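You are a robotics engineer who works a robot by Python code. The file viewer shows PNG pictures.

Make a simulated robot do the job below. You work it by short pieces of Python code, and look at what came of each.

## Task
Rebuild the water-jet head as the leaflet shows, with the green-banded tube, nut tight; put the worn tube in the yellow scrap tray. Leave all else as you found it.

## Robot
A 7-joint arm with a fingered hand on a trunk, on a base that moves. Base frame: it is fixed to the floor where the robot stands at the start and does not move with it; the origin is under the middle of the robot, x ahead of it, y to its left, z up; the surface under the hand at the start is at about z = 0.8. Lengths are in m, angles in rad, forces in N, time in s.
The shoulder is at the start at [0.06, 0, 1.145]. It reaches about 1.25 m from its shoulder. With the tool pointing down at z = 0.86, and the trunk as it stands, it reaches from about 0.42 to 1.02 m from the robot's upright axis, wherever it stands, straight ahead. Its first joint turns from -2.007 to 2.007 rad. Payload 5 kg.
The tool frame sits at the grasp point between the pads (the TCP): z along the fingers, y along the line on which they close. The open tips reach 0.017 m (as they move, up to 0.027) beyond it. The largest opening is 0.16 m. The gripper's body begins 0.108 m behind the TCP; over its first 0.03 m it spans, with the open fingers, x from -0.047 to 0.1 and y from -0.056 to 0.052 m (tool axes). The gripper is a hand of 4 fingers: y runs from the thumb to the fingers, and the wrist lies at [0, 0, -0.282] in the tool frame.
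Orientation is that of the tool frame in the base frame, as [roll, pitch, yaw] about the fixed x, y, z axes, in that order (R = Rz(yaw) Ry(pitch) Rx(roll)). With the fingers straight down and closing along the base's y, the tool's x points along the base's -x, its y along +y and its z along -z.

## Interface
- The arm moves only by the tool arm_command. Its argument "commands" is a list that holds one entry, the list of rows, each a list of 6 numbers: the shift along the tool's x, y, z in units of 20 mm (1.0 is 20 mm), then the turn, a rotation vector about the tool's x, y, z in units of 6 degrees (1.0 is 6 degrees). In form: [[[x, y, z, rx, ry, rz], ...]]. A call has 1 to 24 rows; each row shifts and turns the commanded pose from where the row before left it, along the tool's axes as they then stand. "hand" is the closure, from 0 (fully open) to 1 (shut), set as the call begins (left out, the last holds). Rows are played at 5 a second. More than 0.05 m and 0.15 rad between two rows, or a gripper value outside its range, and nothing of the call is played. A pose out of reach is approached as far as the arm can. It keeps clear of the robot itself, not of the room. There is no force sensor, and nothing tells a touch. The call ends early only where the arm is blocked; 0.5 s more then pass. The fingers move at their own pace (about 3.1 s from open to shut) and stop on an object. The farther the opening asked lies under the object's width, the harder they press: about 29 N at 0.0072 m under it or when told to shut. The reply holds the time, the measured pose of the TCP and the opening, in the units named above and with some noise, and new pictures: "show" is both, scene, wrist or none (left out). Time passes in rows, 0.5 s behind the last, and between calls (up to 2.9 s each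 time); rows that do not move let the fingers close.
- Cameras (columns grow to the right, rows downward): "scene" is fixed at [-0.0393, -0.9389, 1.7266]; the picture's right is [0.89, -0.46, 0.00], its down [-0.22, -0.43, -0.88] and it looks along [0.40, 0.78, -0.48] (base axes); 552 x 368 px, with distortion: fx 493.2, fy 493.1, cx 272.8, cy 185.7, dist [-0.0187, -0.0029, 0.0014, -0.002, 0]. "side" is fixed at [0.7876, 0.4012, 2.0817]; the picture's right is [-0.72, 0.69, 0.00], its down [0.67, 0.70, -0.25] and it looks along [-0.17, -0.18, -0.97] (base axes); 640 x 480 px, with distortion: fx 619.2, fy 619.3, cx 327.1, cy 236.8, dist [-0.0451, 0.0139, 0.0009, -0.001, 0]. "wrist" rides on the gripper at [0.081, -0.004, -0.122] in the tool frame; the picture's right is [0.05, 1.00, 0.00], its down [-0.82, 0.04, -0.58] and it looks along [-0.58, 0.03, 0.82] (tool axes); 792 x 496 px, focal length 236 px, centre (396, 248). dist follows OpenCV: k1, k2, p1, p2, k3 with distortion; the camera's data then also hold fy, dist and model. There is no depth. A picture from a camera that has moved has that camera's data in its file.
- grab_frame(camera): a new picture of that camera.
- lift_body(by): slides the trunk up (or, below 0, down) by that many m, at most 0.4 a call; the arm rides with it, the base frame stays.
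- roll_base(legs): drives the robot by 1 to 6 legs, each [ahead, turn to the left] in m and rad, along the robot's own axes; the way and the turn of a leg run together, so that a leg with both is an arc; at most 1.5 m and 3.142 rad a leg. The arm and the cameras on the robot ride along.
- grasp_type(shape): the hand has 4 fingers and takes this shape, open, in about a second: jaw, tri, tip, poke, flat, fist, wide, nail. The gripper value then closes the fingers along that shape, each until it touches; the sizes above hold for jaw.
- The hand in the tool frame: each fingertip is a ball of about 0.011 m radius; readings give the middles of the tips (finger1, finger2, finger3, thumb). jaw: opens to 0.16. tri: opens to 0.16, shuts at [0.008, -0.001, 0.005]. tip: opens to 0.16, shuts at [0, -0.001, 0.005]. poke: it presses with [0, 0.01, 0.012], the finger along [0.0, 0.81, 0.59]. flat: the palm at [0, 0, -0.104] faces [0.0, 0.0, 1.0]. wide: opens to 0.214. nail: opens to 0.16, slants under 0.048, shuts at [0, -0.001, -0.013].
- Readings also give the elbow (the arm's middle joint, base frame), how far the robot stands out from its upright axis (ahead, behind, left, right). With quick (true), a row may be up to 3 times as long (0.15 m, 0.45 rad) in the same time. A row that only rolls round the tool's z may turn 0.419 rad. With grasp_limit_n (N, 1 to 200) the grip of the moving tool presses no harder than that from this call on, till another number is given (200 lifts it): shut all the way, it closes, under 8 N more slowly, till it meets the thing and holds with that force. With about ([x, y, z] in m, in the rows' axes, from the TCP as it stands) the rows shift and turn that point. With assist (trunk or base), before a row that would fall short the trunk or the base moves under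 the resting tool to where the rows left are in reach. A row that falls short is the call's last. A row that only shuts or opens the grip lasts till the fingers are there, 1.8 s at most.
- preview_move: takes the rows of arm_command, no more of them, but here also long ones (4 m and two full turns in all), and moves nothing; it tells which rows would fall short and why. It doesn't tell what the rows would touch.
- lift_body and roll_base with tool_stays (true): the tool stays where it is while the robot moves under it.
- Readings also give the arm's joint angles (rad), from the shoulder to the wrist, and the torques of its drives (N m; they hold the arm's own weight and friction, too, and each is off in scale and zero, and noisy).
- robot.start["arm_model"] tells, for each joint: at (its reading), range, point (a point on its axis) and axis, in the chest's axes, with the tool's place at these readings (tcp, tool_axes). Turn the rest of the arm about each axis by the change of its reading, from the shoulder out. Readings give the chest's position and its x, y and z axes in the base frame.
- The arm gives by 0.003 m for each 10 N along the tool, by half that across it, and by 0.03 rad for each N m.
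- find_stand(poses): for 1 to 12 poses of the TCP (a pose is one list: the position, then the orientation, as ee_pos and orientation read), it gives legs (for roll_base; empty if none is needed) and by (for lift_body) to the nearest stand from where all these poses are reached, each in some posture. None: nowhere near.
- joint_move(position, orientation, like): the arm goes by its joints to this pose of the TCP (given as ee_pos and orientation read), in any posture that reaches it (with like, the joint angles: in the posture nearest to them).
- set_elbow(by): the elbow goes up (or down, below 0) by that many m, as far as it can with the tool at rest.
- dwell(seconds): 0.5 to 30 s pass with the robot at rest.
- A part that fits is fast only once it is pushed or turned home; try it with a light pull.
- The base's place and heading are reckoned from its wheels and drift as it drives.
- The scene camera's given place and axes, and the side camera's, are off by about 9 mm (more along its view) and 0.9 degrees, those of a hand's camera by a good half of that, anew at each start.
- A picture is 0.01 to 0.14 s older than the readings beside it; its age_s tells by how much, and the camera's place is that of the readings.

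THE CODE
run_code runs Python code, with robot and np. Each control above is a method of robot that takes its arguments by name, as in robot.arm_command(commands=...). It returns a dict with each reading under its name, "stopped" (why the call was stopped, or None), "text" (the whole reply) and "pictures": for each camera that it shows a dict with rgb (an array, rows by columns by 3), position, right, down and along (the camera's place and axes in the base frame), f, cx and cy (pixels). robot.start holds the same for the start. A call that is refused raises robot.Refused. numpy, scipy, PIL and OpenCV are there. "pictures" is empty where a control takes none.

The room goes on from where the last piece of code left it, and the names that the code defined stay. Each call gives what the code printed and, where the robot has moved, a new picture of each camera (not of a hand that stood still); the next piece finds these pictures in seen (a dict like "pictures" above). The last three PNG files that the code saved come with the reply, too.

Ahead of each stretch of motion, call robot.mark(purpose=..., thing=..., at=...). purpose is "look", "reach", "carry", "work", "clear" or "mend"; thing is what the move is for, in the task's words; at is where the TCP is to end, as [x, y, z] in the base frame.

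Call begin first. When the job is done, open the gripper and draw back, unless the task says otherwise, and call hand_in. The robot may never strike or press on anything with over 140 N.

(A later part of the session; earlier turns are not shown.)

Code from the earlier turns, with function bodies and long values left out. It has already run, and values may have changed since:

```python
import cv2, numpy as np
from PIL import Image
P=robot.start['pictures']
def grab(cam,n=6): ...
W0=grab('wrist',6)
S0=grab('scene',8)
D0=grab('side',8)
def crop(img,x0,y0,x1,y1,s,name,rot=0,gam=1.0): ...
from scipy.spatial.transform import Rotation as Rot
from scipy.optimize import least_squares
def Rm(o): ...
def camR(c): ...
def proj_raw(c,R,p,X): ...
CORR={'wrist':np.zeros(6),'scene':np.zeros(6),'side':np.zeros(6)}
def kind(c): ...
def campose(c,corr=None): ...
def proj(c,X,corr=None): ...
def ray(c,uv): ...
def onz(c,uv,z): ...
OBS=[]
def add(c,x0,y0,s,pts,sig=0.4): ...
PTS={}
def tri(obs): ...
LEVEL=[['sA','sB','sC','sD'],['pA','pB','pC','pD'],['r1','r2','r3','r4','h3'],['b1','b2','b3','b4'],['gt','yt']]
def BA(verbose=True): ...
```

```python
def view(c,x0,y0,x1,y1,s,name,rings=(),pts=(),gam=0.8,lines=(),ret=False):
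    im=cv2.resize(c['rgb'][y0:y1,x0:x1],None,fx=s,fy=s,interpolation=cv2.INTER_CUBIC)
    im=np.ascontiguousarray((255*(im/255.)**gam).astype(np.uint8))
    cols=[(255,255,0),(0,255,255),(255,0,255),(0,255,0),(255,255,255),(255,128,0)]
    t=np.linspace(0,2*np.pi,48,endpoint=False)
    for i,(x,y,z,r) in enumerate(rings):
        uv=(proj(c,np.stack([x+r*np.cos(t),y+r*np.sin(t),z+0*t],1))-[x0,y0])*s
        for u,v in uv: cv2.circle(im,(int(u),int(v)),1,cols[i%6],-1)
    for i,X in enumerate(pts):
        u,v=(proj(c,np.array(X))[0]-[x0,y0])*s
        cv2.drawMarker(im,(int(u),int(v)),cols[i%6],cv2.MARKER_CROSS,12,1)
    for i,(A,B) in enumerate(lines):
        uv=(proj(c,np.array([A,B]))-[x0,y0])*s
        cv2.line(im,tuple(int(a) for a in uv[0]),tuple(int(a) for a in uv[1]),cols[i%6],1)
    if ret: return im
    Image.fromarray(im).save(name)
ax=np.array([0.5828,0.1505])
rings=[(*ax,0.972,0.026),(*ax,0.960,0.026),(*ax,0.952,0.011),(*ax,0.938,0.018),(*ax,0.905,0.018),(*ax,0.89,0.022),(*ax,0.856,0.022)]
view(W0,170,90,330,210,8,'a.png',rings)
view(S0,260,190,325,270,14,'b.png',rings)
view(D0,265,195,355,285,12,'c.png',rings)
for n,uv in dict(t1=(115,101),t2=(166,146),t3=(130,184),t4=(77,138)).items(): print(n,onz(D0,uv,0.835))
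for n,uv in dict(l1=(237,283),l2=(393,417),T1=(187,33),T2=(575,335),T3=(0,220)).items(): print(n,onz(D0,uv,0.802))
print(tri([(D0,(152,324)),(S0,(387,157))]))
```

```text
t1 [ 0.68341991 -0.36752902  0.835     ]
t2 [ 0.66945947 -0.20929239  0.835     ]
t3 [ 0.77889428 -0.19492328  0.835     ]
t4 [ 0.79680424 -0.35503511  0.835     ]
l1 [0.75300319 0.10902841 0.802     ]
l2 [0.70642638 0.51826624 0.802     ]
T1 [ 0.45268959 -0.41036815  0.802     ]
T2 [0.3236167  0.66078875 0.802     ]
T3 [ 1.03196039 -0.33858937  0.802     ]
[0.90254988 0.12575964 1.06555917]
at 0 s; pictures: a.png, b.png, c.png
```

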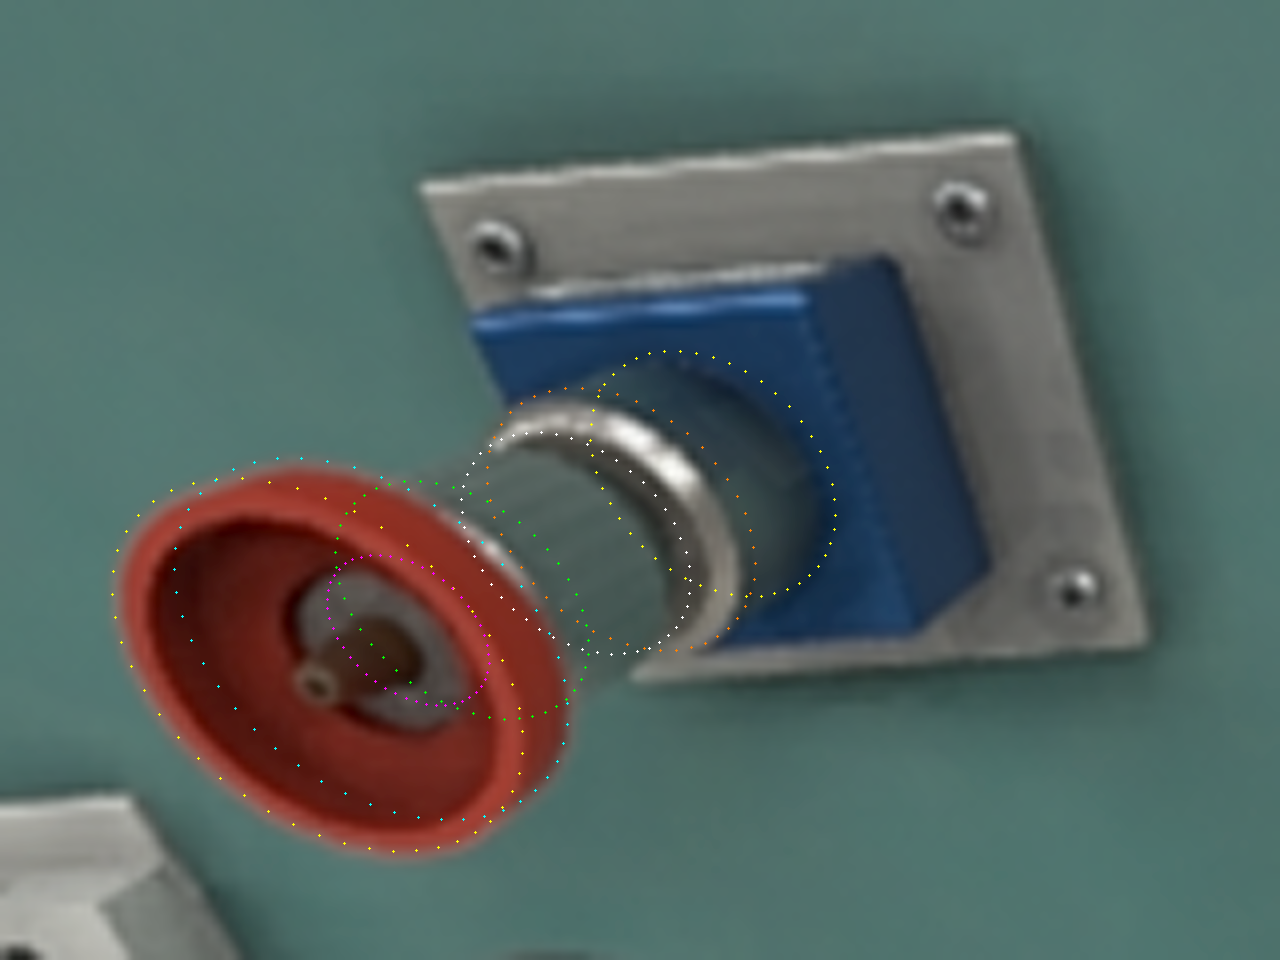

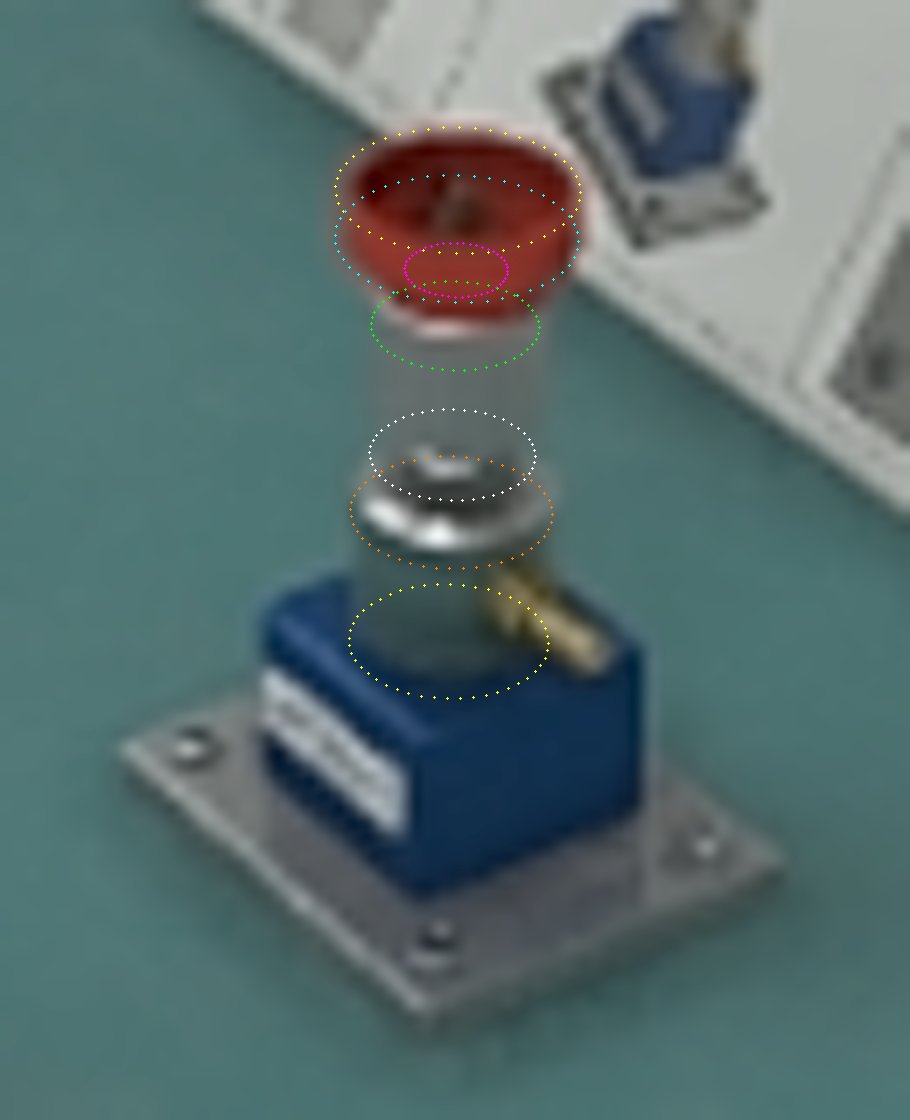

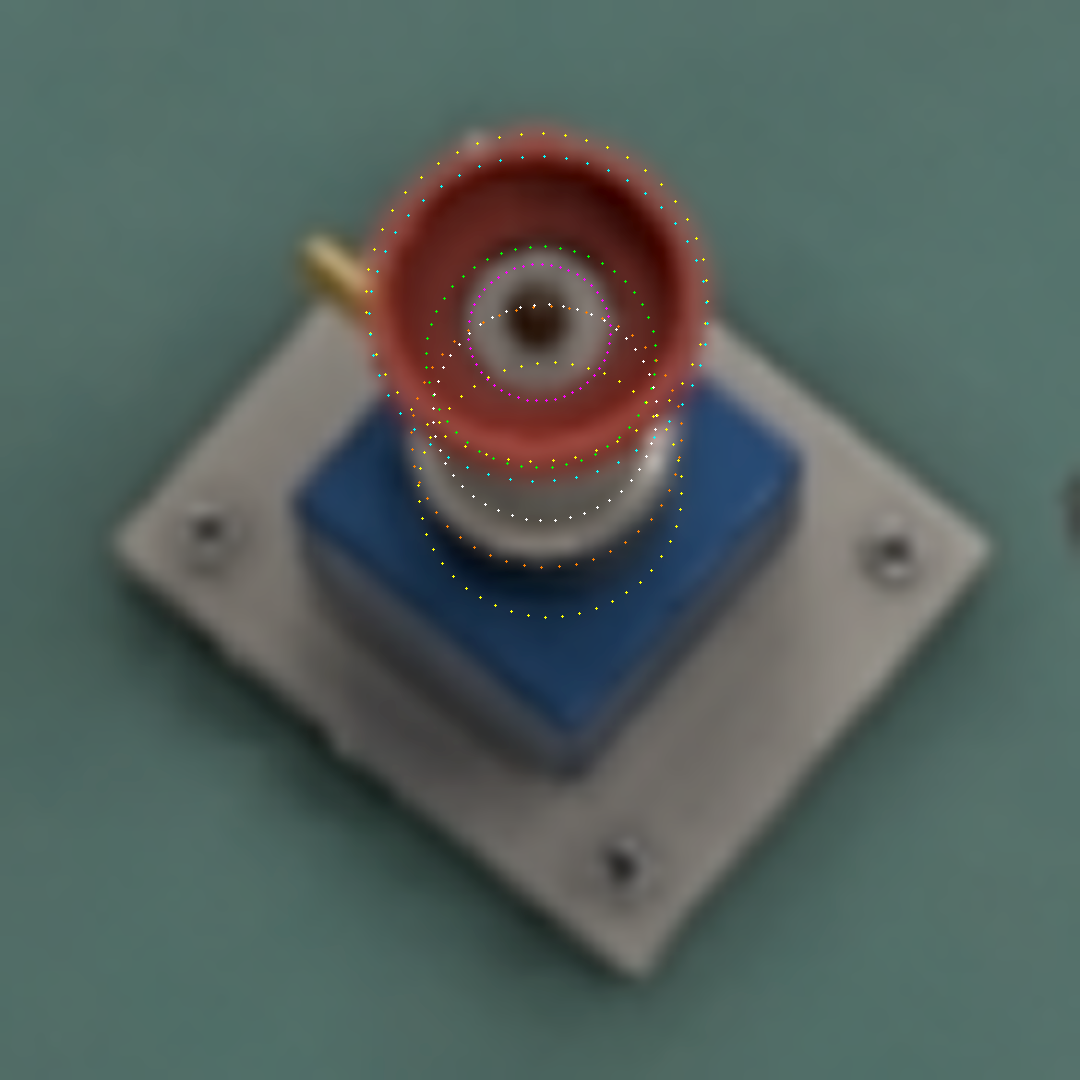

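```python
print(W0['reply'].keys())
def grab(cam,n=5):
    L=[];Ps=[]
    for i in range(n):
        r=robot.grab_frame(camera=cam); p=r['pictures'][cam]; L.append(p['rgb'].astype(np.float32)); Ps.append(p)
    d=dict(Ps[-1]); d['rgb']=np.clip(np.mean(L,0),0,255).astype(np.uint8)
    for k in ['position','right','down','along']: d[k]=np.mean([p[k] for p in Ps],0)
    d['psd']=np.std([p['position'] for p in Ps],0)
    return d
RD=np.diag([-1.,1.,-1.])
def Ryaw(a): return Rot.from_euler('z',a).as_matrix()@RD   # a: turn from the start heading, ccw from above
CMD={'p':np.array(robot.start['ee_pos']),'R':Rm(robot.start['orientation']),'yaw':0.0}
LOG=[]
def rows_for(poses):
    p,R=CMD['p'].copy(),CMD['R'].copy(); rows=[]
    for q,Q in poses:
        d=R.T@(q-p); w=Rot.from_matrix(R.T@Q).as_rotvec()
        rows.append([float(v) for v in np.r_[d/0.02,w/np.radians(6)]]); p,R=q,Q
    return rows
def report(r):
    e=np.array(r['ee_pos']); dR=Rot.from_matrix(Rm(r['orientation'])@CMD['R'].T).as_rotvec()
    print('t',r['t'],'stop',r['stopped'],'pos',e,'err mm',np.round((e-CMD['p'])*1000,1),'rot err',np.round(dR,4),'gap',r['finger_gap'])
    print('   tips',r['fingertips']); print('   q',r['joint angles'],'tau',r['joint torques'])
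def play(poses,hand=None,quiet=False,**kw):
    r=None
    for i in range(0,len(poses),24):
        ch=poses[i:i+24]; rows=rows_for(ch)
        a=dict(commands=[rows],**kw)
        if hand is not None: a['hand']=float(hand)
        r=robot.arm_command(**a); CMD['p'],CMD['R']=ch[-1][0].copy(),ch[-1][1].copy(); LOG.append((dict(CMD),r))
        if not quiet: report(r)
        if r['stopped']: print(r['text']); break
    return r
def curve(way,yaw=None,step=0.04,astep=0.13,blend=0.03,nmin=2,yspan=(0,1)):
    # rounded polyline through 'way', eased at both ends; yaw turns along it
    Pn=[CMD['p']]+[np.array(w,float) for w in way]; y0=CMD['yaw']; y1=y0 if yaw is None else yaw
    D=[Pn[0]]
    for i in range(1,len(Pn)-1):
        a,b,c=Pn[i-1:i+2]; la,lc=np.linalg.norm(a-b),np.linalg.norm(c-b)
        A=b+(a-b)/la*min(blend,la*(0.9 if i==1 else 0.5)); C=b+(c-b)/lc*min(blend,lc*(0.9 if i==len(Pn)-2 else 0.5))
        D+= [(1-t)**2*A+2*t*(1-t)*b+t*t*C for t in np.linspace(0,1,12)]
    D.append(Pn[-1]); D=np.array(D); s=np.r_[0,np.cumsum(np.linalg.norm(np.diff(D,axis=0),axis=1))]; L=s[-1]
    for n in range(nmin,200):
        w=np.minimum(np.minimum(np.arange(n)+0.8,n-np.arange(n)-0.4),2.5); u=np.cumsum(w)/w.sum()
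        yy=y0+(y1-y0)*np.clip((u-yspan[0])/(yspan[1]-yspan[0]),0,1)
        if np.max(np.diff(np.r_[0,u]))*L<=step and np.max(np.abs(np.diff(np.r_[y0,yy])))<=astep: break
    return [(np.array([np.interp(t*L,s,D[:,k]) for k in range(3)]),Ryaw(y)) for t,y in zip(u,yy)],y1
def go(way,yaw=None,hand=None,step=0.04,astep=0.13,blend=0.03,nmin=2,yspan=(0,1),pad=0,**kw):
    poses,y1=curve(way,yaw,step,astep,blend,nmin,yspan); poses+= [poses[-1]]*pad
    r=play(poses,hand,**kw); CMD['yaw']=y1; return r
def grip(hand,n=1,**kw): return play([(CMD['p'].copy(),CMD['R'].copy())]*n,hand,**kw)
def H(gap): return 1-gap/0.16
robot.mark(purpose='reach',thing='red splash guard',at=[0.583,0.150,0.972])
r=go([[0.583,0.1505,1.075],[0.583,0.1505,1.02]],hand=H(0.085),blend=0.06)
W1=grab('wrist'); print(W1['psd'])
view(W1,250,120,550,400,4,'a.png',rings)
```

```text
dict_keys(['stopped', 'text', 'taken', 'pictures'])
t 2.3 stop None pos [0.5812 0.1505 1.0183] err mm [-1.8  0.  -1.7] rot err [-0.0004 -0.      0.0006] gap 0.0809
   tips [[0.0306, 0.0515, 0.0058], [0.0006, 0.051, 0.0062], [-0.0301, 0.0512, 0.0064], [0.0001, -0.0525, 0.0036]]
   q [0.037, 0.335, 0.37, 2.07, -0.171, 0.766, -1.131] tau [-0.07, -28.52, 3.8, -13.25, 0.12, -0.22, 0.01]
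[0. 0. 0.]
at 2 s; pictures: scene, wrist, side, a.png
```

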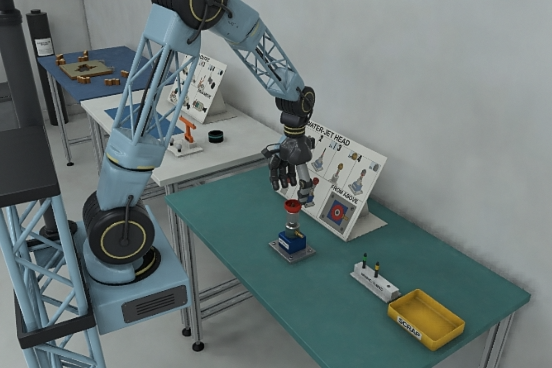

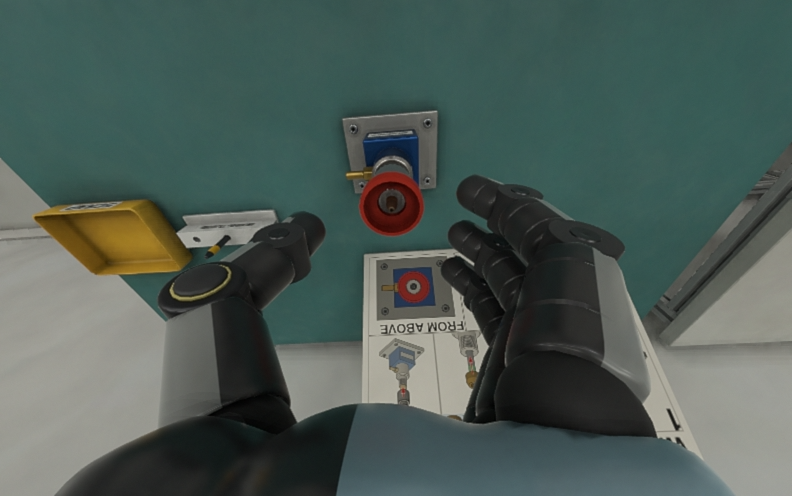

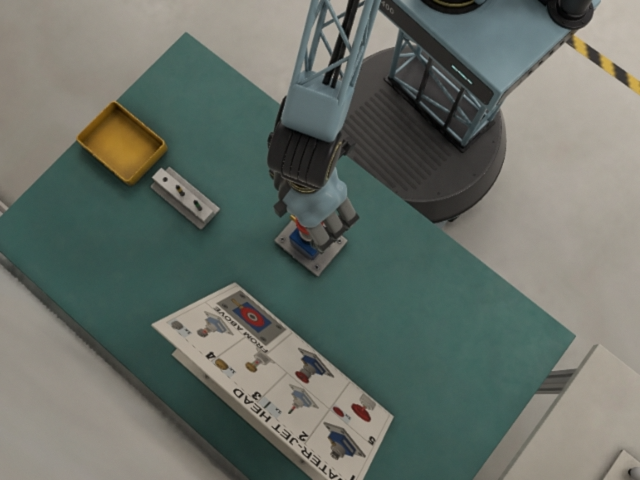

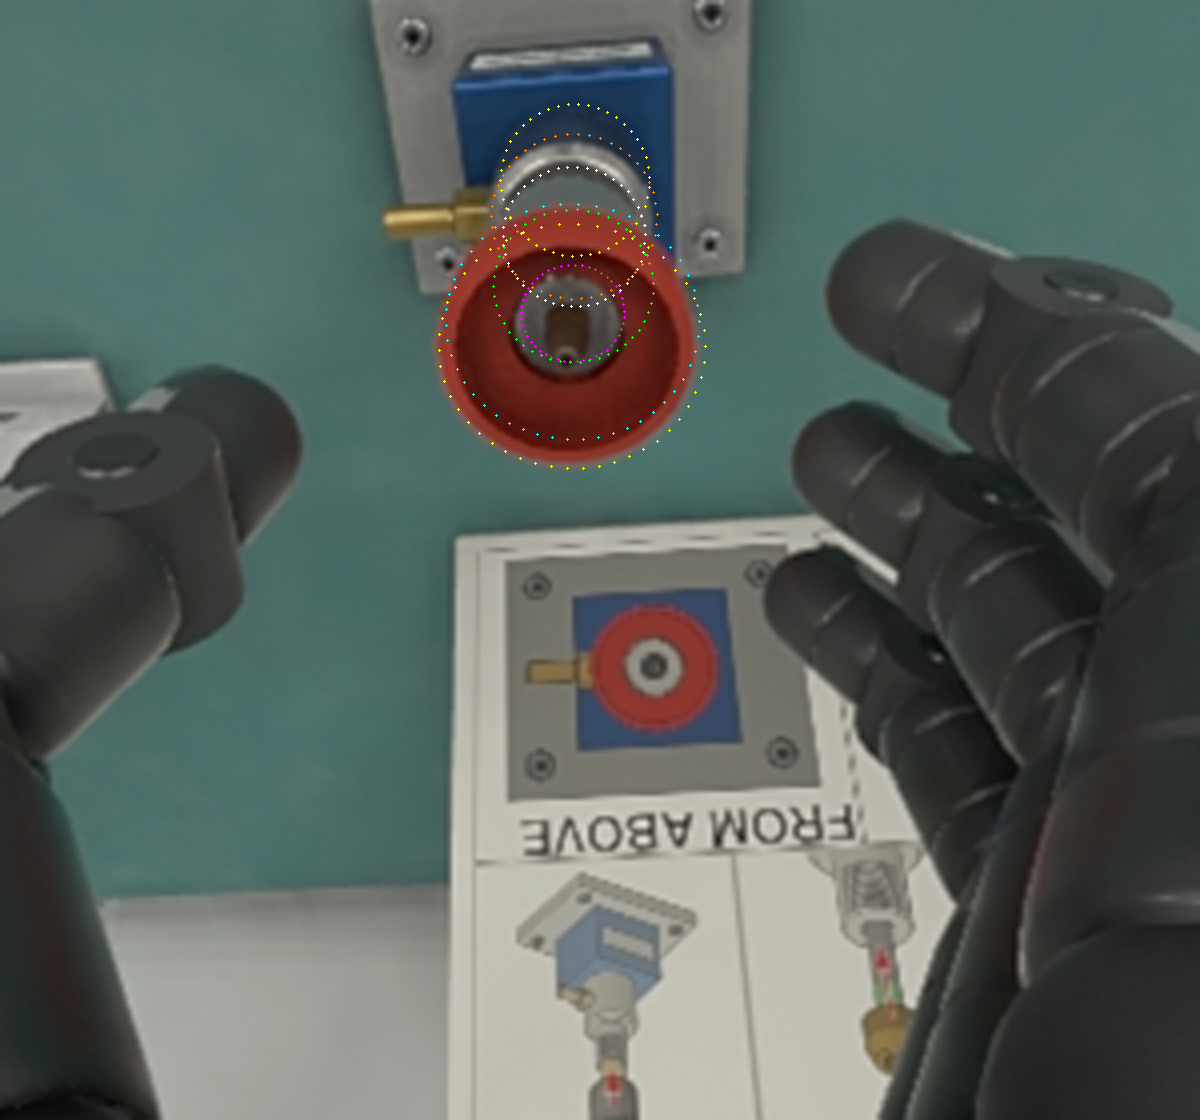

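```python
for c,rr in [(P['wrist'],robot.start),(W0,robot.start),(W1,r),(seen['wrist'],r)]:
    R=Rm(rr['orientation']); print(c['position'],np.round(R.T@(c['position']-np.array(rr['ee_pos'])),4),np.round(Rot.from_matrix(R.T@camR(c)).as_rotvec(),4))
print(r['text'])
view(W1,330,100,450,245,8,'a.png')
view(W1,160,195,300,275,8,'b.png')
```

```text
[0.4867 0.3518 1.234 ] [ 0.0822 -0.0034 -0.1212] [-0.4903 -0.4665  1.4681]
[0.4867 0.3518 1.234 ] [ 0.0822 -0.0034 -0.1212] [-0.4903 -0.4665  1.4681]
[0.5004 0.1471 1.14  ] [ 0.0808 -0.0034 -0.1217] [-0.4905 -0.464   1.4683]
[0.5004 0.1471 1.14  ] [ 0.0808 -0.0034 -0.1217] [-0.4905 -0.464   1.4683]
t: 2.3
ee_pos: [0.5812, 0.1505, 1.0183]
orientation: [3.142, 0.0, -3.141]
finger_gap: 0.0809
shape: jaw
fingertips: [[0.0306, 0.0515, 0.0058], [0.0006, 0.051, 0.0062], [-0.0301, 0.0512, 0.0064], [0.0001, -0.0525, 0.0036]]
joint angles: [0.037, 0.335, 0.37, 2.07, -0.171, 0.766, -1.131]
joint torques: [-0.07, -28.52, 3.8, -13.25, 0.12, -0.22, 0.01]
elbow: [0.2646, 0.0084, 1.6043]
joints allow a turn about the tool's z of: [5.236, -2.793]
trunk travel left (down, up): [-0.5, 0.49]
robot x, y, heading: [-0.0039, 0.0021, -0.001]
stands out: [0.65, 0.31, 0.35, 0.35]
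chest position: [0.0006, -0.0005, 1.1451]
chest axes: [[1.0, 0.0, -0.0002], [0.0, 1.0, 0.0], [0.0002, 0.0, 1.0]]
at 2 s; pictures: a.png, b.png
```

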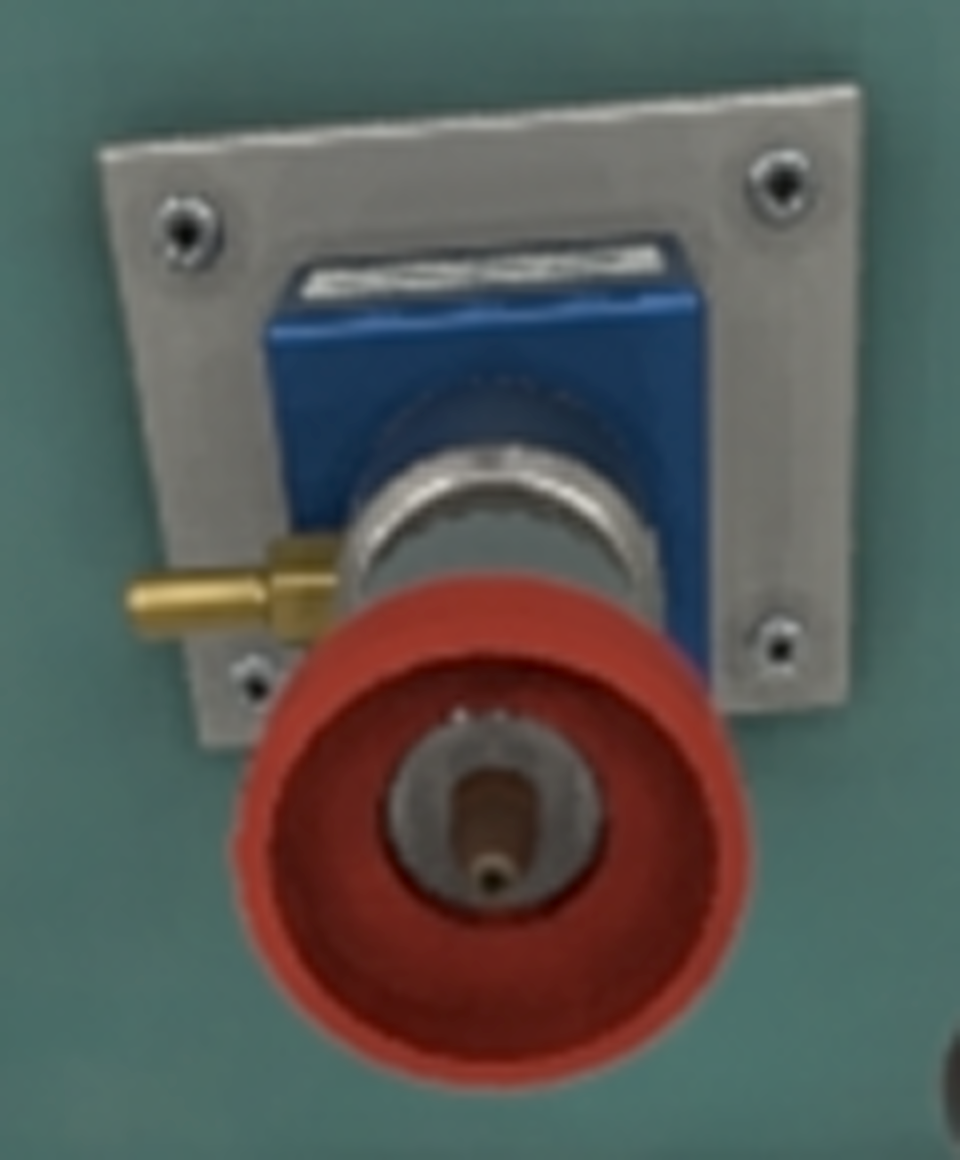

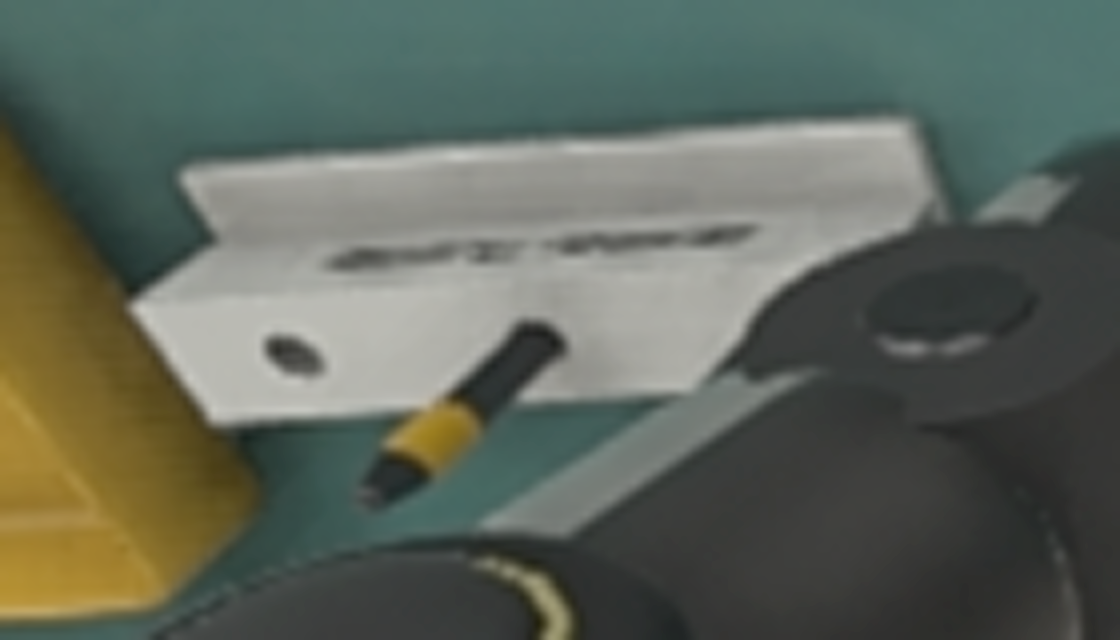

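```python
add(W1,330,100,8,dict(sA=(186,234),sB=(783,186),sC=(780,649),sD=(256,687),pA=(100,150),pB=(860,86),pC=(848,702),pD=(203,748),tip=(491,878)),0.3)
add(W1,160,195,8,dict(h3=(294,356),r1=(130,306),r2=(212,426),b1=(178,170),b3=(912,118),yt=(369,497)),0.4)
BA()
```

```text
cost 21.58578960434634 173
{'wrist': array([ 0.0012,  0.0082,  0.0061,  0.0024,  0.0009, -0.0013]), 'scene': array([-0.0009, -0.0068,  0.0013, -0.0005,  0.0013, -0.0017]), 'side': array([-0.0045,  0.0123, -0.0084, -0.0048, -0.0043,  0.0249])}
b1 [ 0.6921 -0.1773  0.8016] [3.7 3.8 4.5] [[0.0, -0.3], [-0.1, -0.2], [-0.1, 0.0], [-0.1, 0.2]]
b2 [ 0.7503 -0.1696  0.8019] [3.9 3.9 4.5] [[0.2, 0.3], [0.2, 0.1]]
b3 [ 0.6741 -0.0301  0.8017] [3.8 3.8 4.4] [[0.2, -0.2], [-0.0, -0.1], [0.1, -0.1], [-0.3, 0.3]]
b4 [ 0.7332 -0.0233  0.8019] [3.9 3.9 4.5] [[0.2, -0.1], [-0.1, -0.2]]
gt [ 0.7067 -0.0512  0.8782] [3.7 3.8 4.3] [[-0.1, 0.3], [-0.1, 0.2], [0.2, -0.0]]
h3 [ 0.7185 -0.1495  0.8266] [3.7 3.8 4.4] [[0.1, -0.1], [0.2, 0.1], [0.2, 0.1], [-0.1, 0.1]]
pA [0.5408 0.0889 0.8089] [3.7 3.9 4.1] [[-0.0, -0.2], [-0.1, 0.1], [0.0, 0.1]]
pB [0.5263 0.2056 0.8087] [3.8 4.  4.2] [[-0.6, -0.0], [-0.1, -0.0], [0.2, 0.1], [0.1, 0.1]]
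pC [0.6232 0.2181 0.809 ] [3.8 4.  4.2] [[0.4, -0.0], [-0.4, -0.1], [-0.0, -0.1]]
pD [0.6377 0.1004 0.8089] [3.8 3.9 4.2] [[-0.0, 0.1], [-0.2, 0.1], [-0.2, -0.1], [0.1, -0.1]]
r1 [ 0.708  -0.1756  0.8266] [3.7 3.8 4.4] [[-0.1, -0.2], [0.0, -0.0], [-0.1, 0.2], [0.0, -0.0]]
r2 [ 0.7362 -0.1731  0.8265] [3.8 3.8 4.4] [[0.2, 0.0], [0.2, -0.4], [0.1, -0.2], [-0.2, -0.1]]
r3 [ 0.6907 -0.0277  0.8266] [3.7 3.8 4.4] [[-0.2, -0.1], [-0.0, 0.1], [-0.0, 0.5]]
r4 [ 0.7184 -0.0251  0.8264] [3.8 3.8 4.4] [[0.1, 0.1], [-0.3, -0.2], [-0.2, -0.2]]
sA [0.551  0.1022 0.8134] [3.7 3.9 4.1] [[0.1, 0.1], [0.1, 0.7], [0.0, -0.1]]
sB [0.5398 0.1949 0.813 ] [3.8 3.9 4.1] [[-0.0, 0.2], [0.1, -0.4], [0.2, -0.1], [-0.0, -0.0]]
sC [0.6125 0.2036 0.8132] [3.8 4.  4.1] [[-0.1, 0.2], [0.2, 0.4], [-0.1, -0.1]]
sD [0.624  0.1107 0.813 ] [3.8 3.9 4.1] [[0.1, -0.7], [0.0, 0.0], [-0.1, -0.0]]
tip [0.5836 0.1521 0.9698] [3.5 3.8 4. ] [[0.0, -0.0], [0.8, 0.4], [-0.6, -0.5], [0.1, -0.0]]
yt [ 0.7122 -0.1002  0.8783] [3.7 3.7 4.3] [[0.1, -0.1], [-0.2, 0.3], [0.0, 0.0], [-0.1, 0.3]]
at 2 s; pictures: none, as the robot has not moved
```

```python
RC=Rm(r['orientation']).T@camR(W1); OFF=np.array([0.0813,-0.0035,-0.1217])
def toolpose(c):
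    R=camR(c)@RC.T; return np.array(c['position'])-R@OFF,R
def ballview(c,tips,box,s,name,rad=0.011,gam=0.6):
    x0,y0,x1,y1=box; im=view(c,*box,s,name,gam=gam,ret=True); p,R=toolpose(c); Rc,pc=campose(c)
    for T in tips:
        X=p+R@np.array(T); d=X-pc; L=np.linalg.norm(d); d/=L; a=np.cross(d,[0,0,1.]); a/=np.linalg.norm(a); b=np.cross(d,a)
        t=np.linspace(0,2*np.pi,40,endpoint=False); rr=rad/np.sqrt(1-(rad/L)**2)
        uv=(proj(c,X+rr*(np.outer(np.cos(t),a)+np.outer(np.sin(t),b)))-[x0,y0])*s
        for u,v in uv: cv2.circle(im,(int(u),int(v)),1,(255,255,0),-1)
    Image.fromarray(im).save(name)
tips=[[0.03,0.0512,0.0062],[0,0.0512,0.0062],[-0.03,0.0512,0.0062],[0,-0.0527,0.0038]]
ballview(W1,tips,(425,160,535,305),8,'a.png'); ballview(W1,tips,(260,195,345,275),10,'b.png')
```

```text
at 2 s; pictures: a.png, b.png
```

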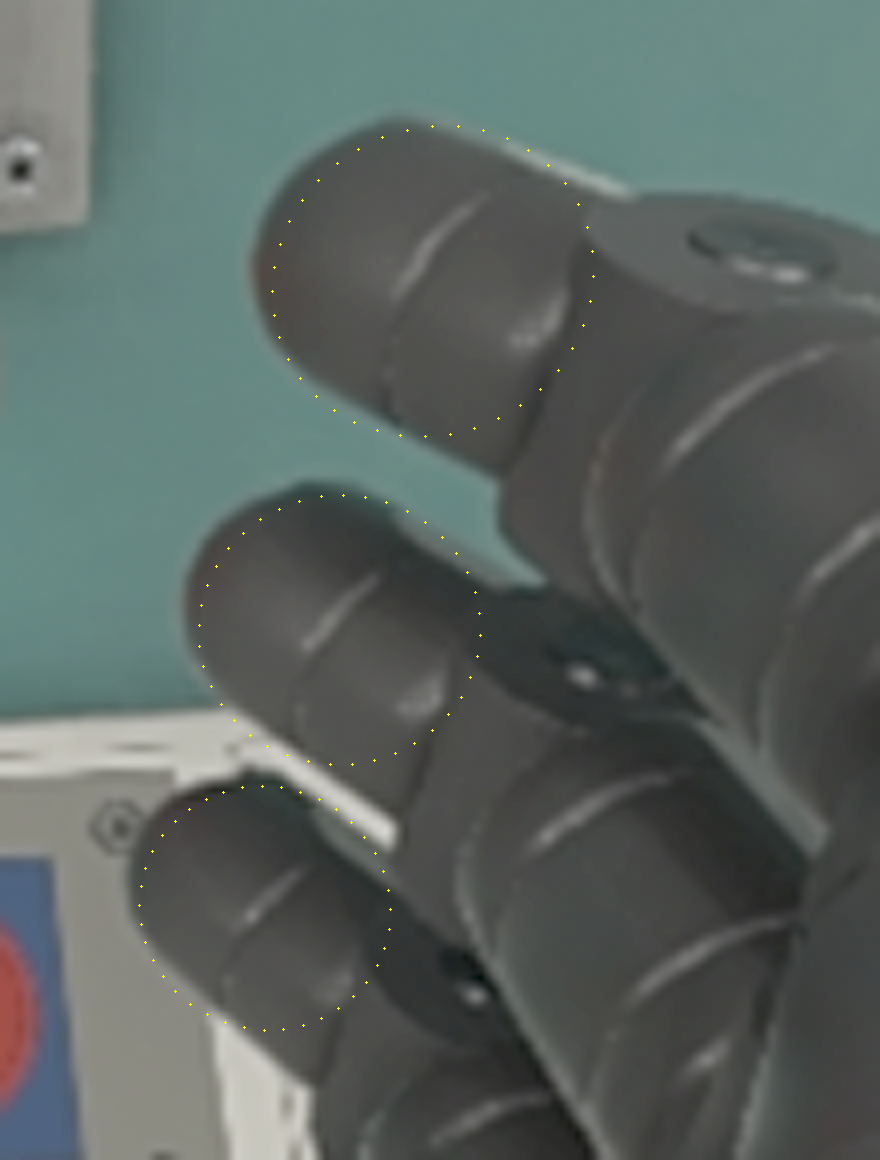

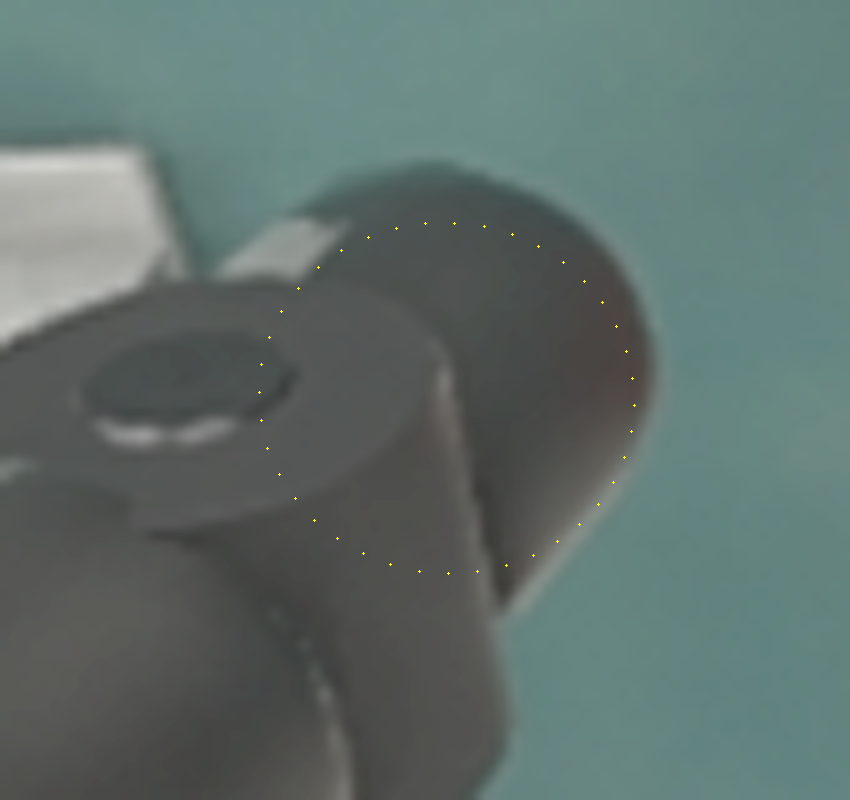

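```python
r=go([[0.5835,0.1522,0.968]],hand=H(0.075),step=0.02)
W2=grab('wrist'); print(toolpose(W2)[0])
view(W2,330,80,480,310,5,'a.png')
```

```text
t 3.5 stop None pos [0.5825 0.1526 0.9664] err mm [-1.   0.4 -1.6] rot err [-0.0004 -0.      0.0006] gap 0.0749
   tips [[0.03, 0.0487, 0.0054], [0.0004, 0.0478, 0.0056], [-0.0298, 0.0481, 0.0062], [-0.0002, -0.0497, 0.0039]]
   q [0.007, 0.415, 0.342, 2.098, -0.222, 0.665, -1.087] tau [0.34, -30.96, 3.91, -12.0, 0.13, -0.21, 0.0]
[0.58329322 0.152123   0.96499051]
at 4 s; pictures: scene, wrist, side, a.png
```

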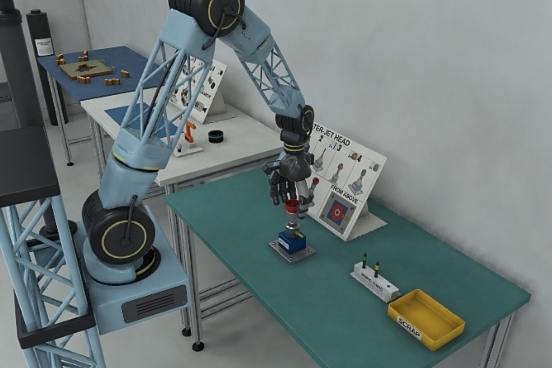

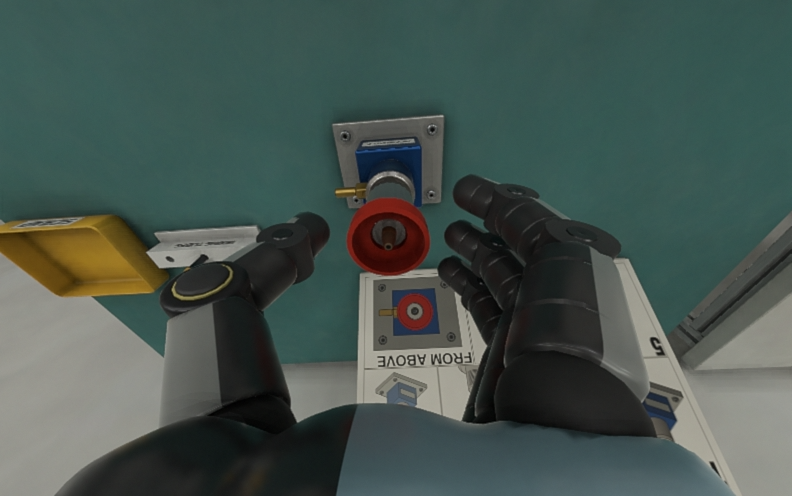

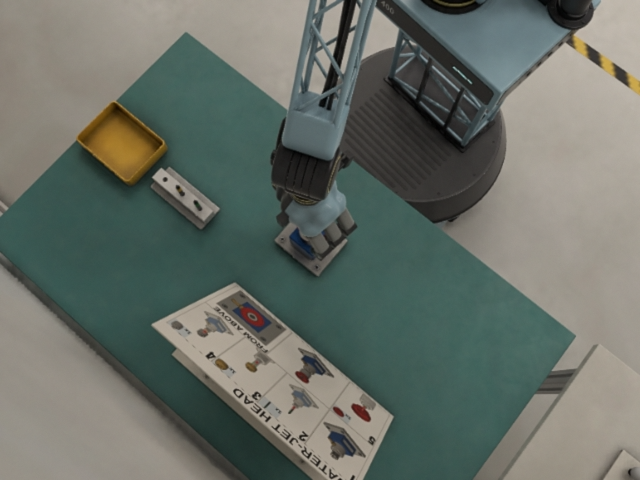

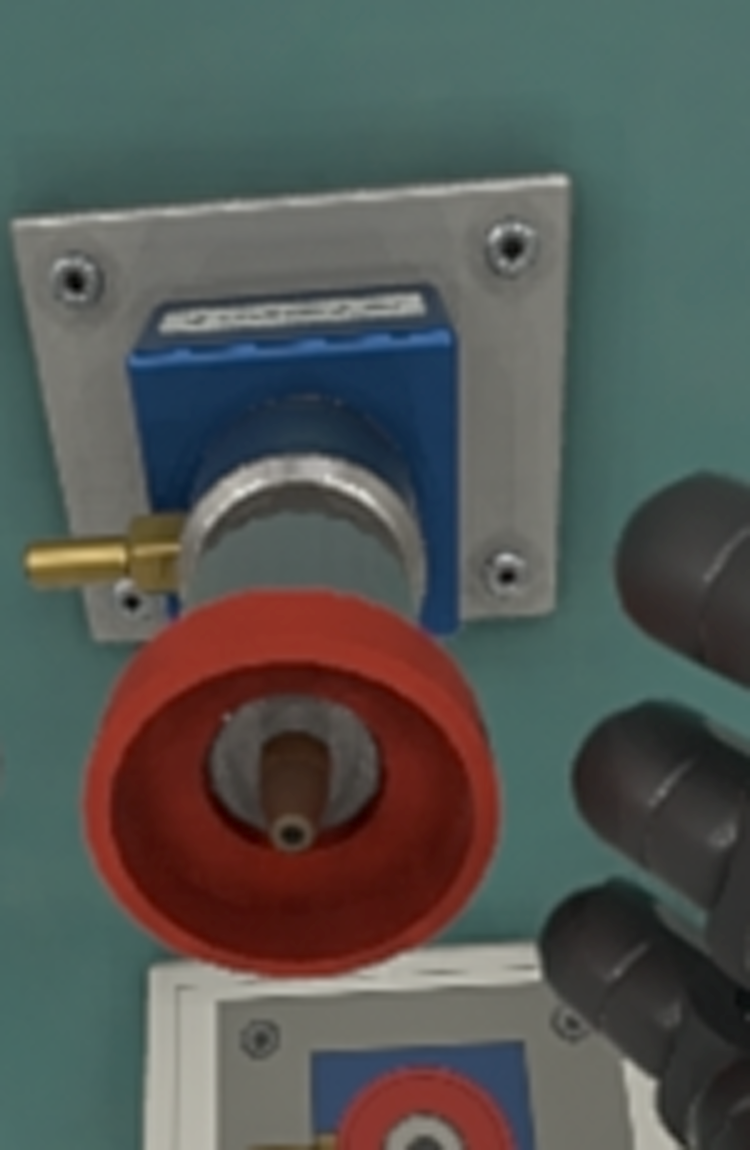

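```python
add(W2,330,80,5,dict(sA=(75,282),sB=(512,246),sC=(507,575),sD=(131,600),pA=(11,220),pB=(571,175),pC=(554,611),pD=(94,642),tip=(290,834)),0.3)
def campose(c,corr=None):
    k=(corr or CORR)[kind(c)]; R=camR(c)
    dp=(corr or {}).get(id(c),c.get('dp',np.zeros(3)))
    return R@Rot.from_rotvec(k[:3]).as_matrix(), np.array(c['position'])+R@k[3:6]+dp
EXTRA=[]
def BA(verbose=True,show=None):
    names=sorted({o[1] for o in OBS})
    X0=np.array([PTS.get(n) if n in PTS else tri([(o[0],o[2]) for o in OBS if o[1]==n]) for n in names])
    ks=['wrist','scene','side']; idx={n:i for i,n in enumerate(names)}
    cams={}
    for o in OBS: cams.setdefault(id(o[0]),[o[0],[]])[1].append(o)
    wc=[v[0] for v in cams.values() if kind(v[0])=='wrist']; n0=18+3*len(wc)
    def res(x):
        corr={k:x[6*i:6*i+6] for i,k in enumerate(ks)}; X=x[n0:].reshape(-1,3); r=[x[18:n0]/0.0005]
        for i,c in enumerate(wc): corr[id(c)]=x[18+3*i:21+3*i]
        for c,os_ in cams.values():
            uv=proj(c,X[[idx[o[1]] for o in os_]],corr)
            r.append(((uv-np.array([o[2] for o in os_]))/np.array([o[3] for o in os_])[:,None]).ravel())
        for k in ks:
            f=0.55 if k=='wrist' else 1
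            r.append(corr[k]/(f*np.array([.009,.009,.009,.005,.005,.008 if k=='wrist' else 0.02])))
        for g in LEVEL:
            z=X[[idx[n] for n in g if n in idx],2]; r.append((z-z.mean())/0.0003)
        r.append((X[[idx[n] for n in ['sA','sB','sC','sD']]].mean(0)-X[idx['tip']])[:2]/0.0004)
        for f in EXTRA: r.append(np.atleast_1d(f(corr,lambda n:X[idx[n]])))
        return np.concatenate(r)
    s=least_squares(res,np.concatenate([CORR[k] for k in ks]+[c.get('dp',np.zeros(3)) for c in wc]+[X0.ravel()]),loss='soft_l1',x_scale=0.01)
    for i,k in enumerate(ks): CORR[k]=s.x[6*i:6*i+6]
    for i,c in enumerate(wc): c['dp']=s.x[18+3*i:21+3*i]
    C=np.linalg.inv(s.jac.T@s.jac); sd=np.sqrt(np.diag(C))[n0:].reshape(-1,3)
    for n,X in zip(names,s.x[n0:].reshape(-1,3)): PTS[n]=X
    if verbose:
        print('cost',s.cost,len(s.fun)); print({k:np.round(v,4) for k,v in CORR.items()}); print('dp',np.round([c['dp']*1000 for c in wc],1).tolist())
        for n in (show or names): print(n,np.round(PTS[n],4),np.round(sd[idx[n]]*1000,1),[np.round(proj(o[0],PTS[n])[0]-o[2],1).tolist() for o in OBS if o[1]==n])
BA(show=['sA','sB','sC','sD','tip','gt','b1'])
ax=PTS['tip'][:2]; zt=PTS['tip'][2]
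rings=[(*ax,zt-0.002,0.0255),(*ax,zt-0.014,0.0255),(*ax,zt-0.016,0.011),(*ax,zt-0.016,0.0045),(*ax,zt-0.062,0.018),(*ax,zt-0.078,0.022)]
view(W2,330,130,480,310,7,'a.png',rings)
```

```text
cost 22.633346172923233 202
{'wrist': array([-0.0049,  0.0044,  0.0053,  0.0016,  0.0006,  0.0001]), 'scene': array([-0.0013, -0.0048, -0.0007, -0.0004,  0.0013, -0.006 ]), 'side': array([-0.0051,  0.0077, -0.006 , -0.0026, -0.0044,  0.0226])}
dp [[-0.0, 0.3, -0.6], [0.1, -0.2, 0.3], [-0.1, 0.0, 0.2]]
sA [0.5541 0.1    0.8118] [3.4 3.3 4.1] [[0.3, 0.2], [0.2, 0.9], [0.0, 0.1], [-0.1, -0.1]]
sB [0.5427 0.1927 0.8116] [3.5 3.3 4. ] [[-0.1, 0.1], [0.1, -0.3], [0.2, -0.2], [-0.1, -0.0], [0.1, 0.1]]
sC [0.6158 0.2015 0.8118] [3.5 3.4 4. ] [[0.1, 0.2], [0.2, 0.5], [-0.1, -0.1], [-0.1, 0.0]]
sD [0.6271 0.1084 0.8117] [3.5 3.3 4.1] [[0.1, -0.5], [0.1, 0.2], [-0.0, -0.2], [-0.1, 0.2]]
tip [0.5854 0.1505 0.9693] [3.3 3.3 3.8] [[-0.2, -0.1], [0.5, 0.4], [-0.3, -0.6], [0.2, -0.0], [0.1, -0.0]]
gt [ 0.7094 -0.054   0.8784] [3.6 3.5 4.1] [[-0.1, 0.4], [-0.1, 0.2], [0.2, -0.0]]
b1 [ 0.6951 -0.1808  0.8017] [3.7 3.8 4.3] [[0.0, -0.3], [-0.1, -0.2], [-0.1, 0.0], [-0.1, 0.2]]
at 4 s; pictures: a.png
```

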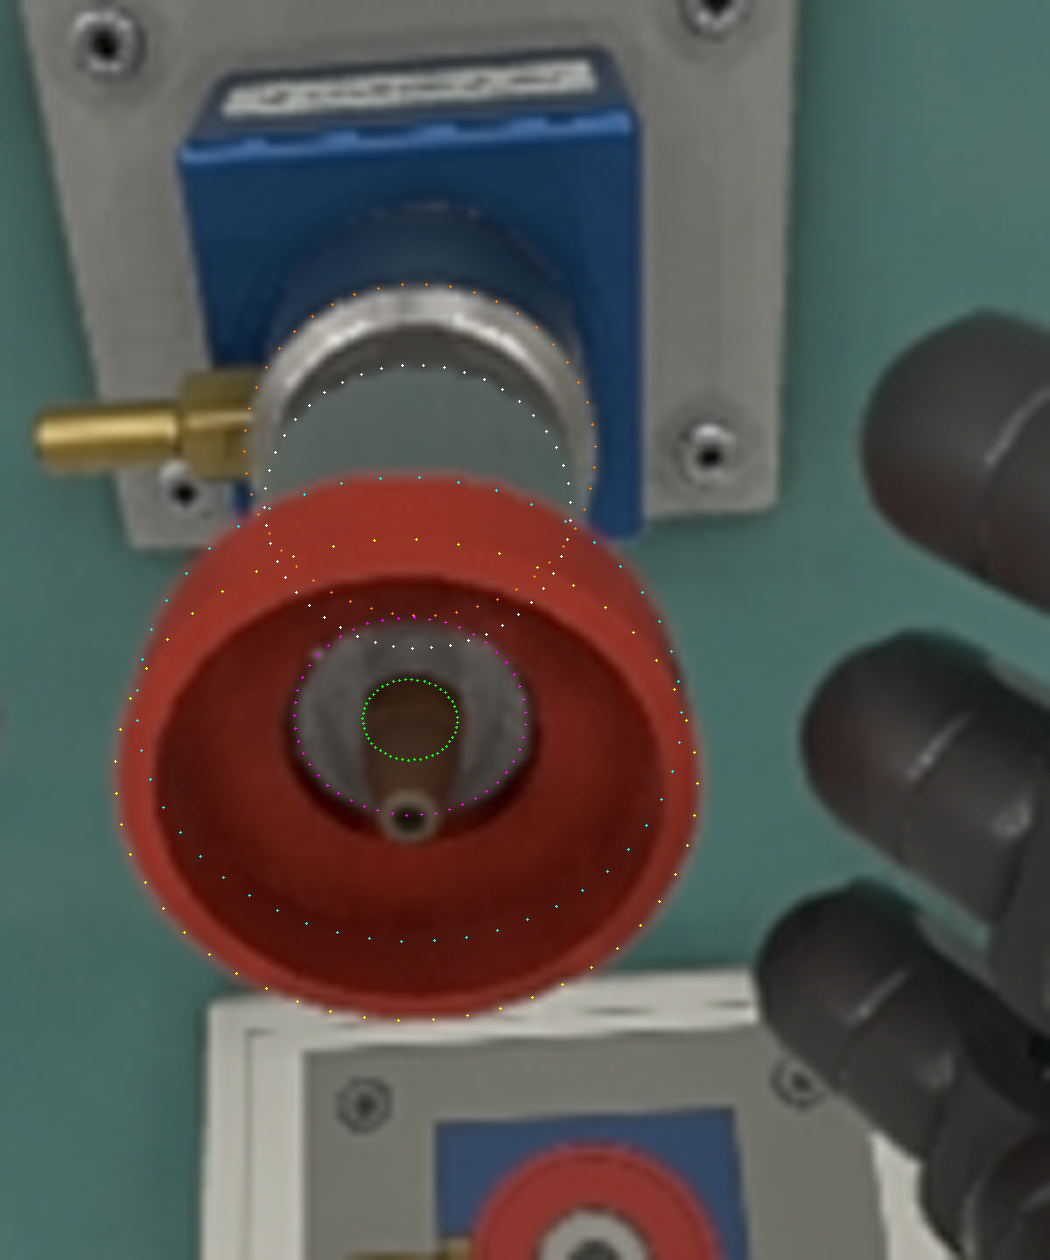

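```python
robot.mark(purpose='work',thing='red splash guard',at=[0.5845,0.151,1.01])
r=play([(np.array([0.5845,0.1515,0.968]),Ryaw(0))]*1+[(np.array([0.5845,0.1515,0.968]),Ryaw(0))]*5,hand=1.0)
W3=grab('wrist'); print(toolpose(W3)[0])
view(W3,310,130,490,310,6,'a.png',rings)
```

```text
t 5.2 stop None pos [0.5846 0.1516 0.9667] err mm [ 0.1  0.1 -1.3] rot err [-0.0004 -0.001   0.0006] gap 0.0429
   tips [[0.0306, 0.0271, 0.0055], [0.0001, 0.0361, 0.0074], [-0.0304, 0.027, 0.0057], [0.0002, -0.0358, 0.004]]
   q [0.007, 0.415, 0.342, 2.096, -0.222, 0.665, -1.087] tau [0.02, -29.97, 4.47, -12.44, 0.16, -0.15, 0.0]
[0.58442274 0.15129299 0.96694331]
at 5 s; pictures: scene, wrist, side, a.png
```

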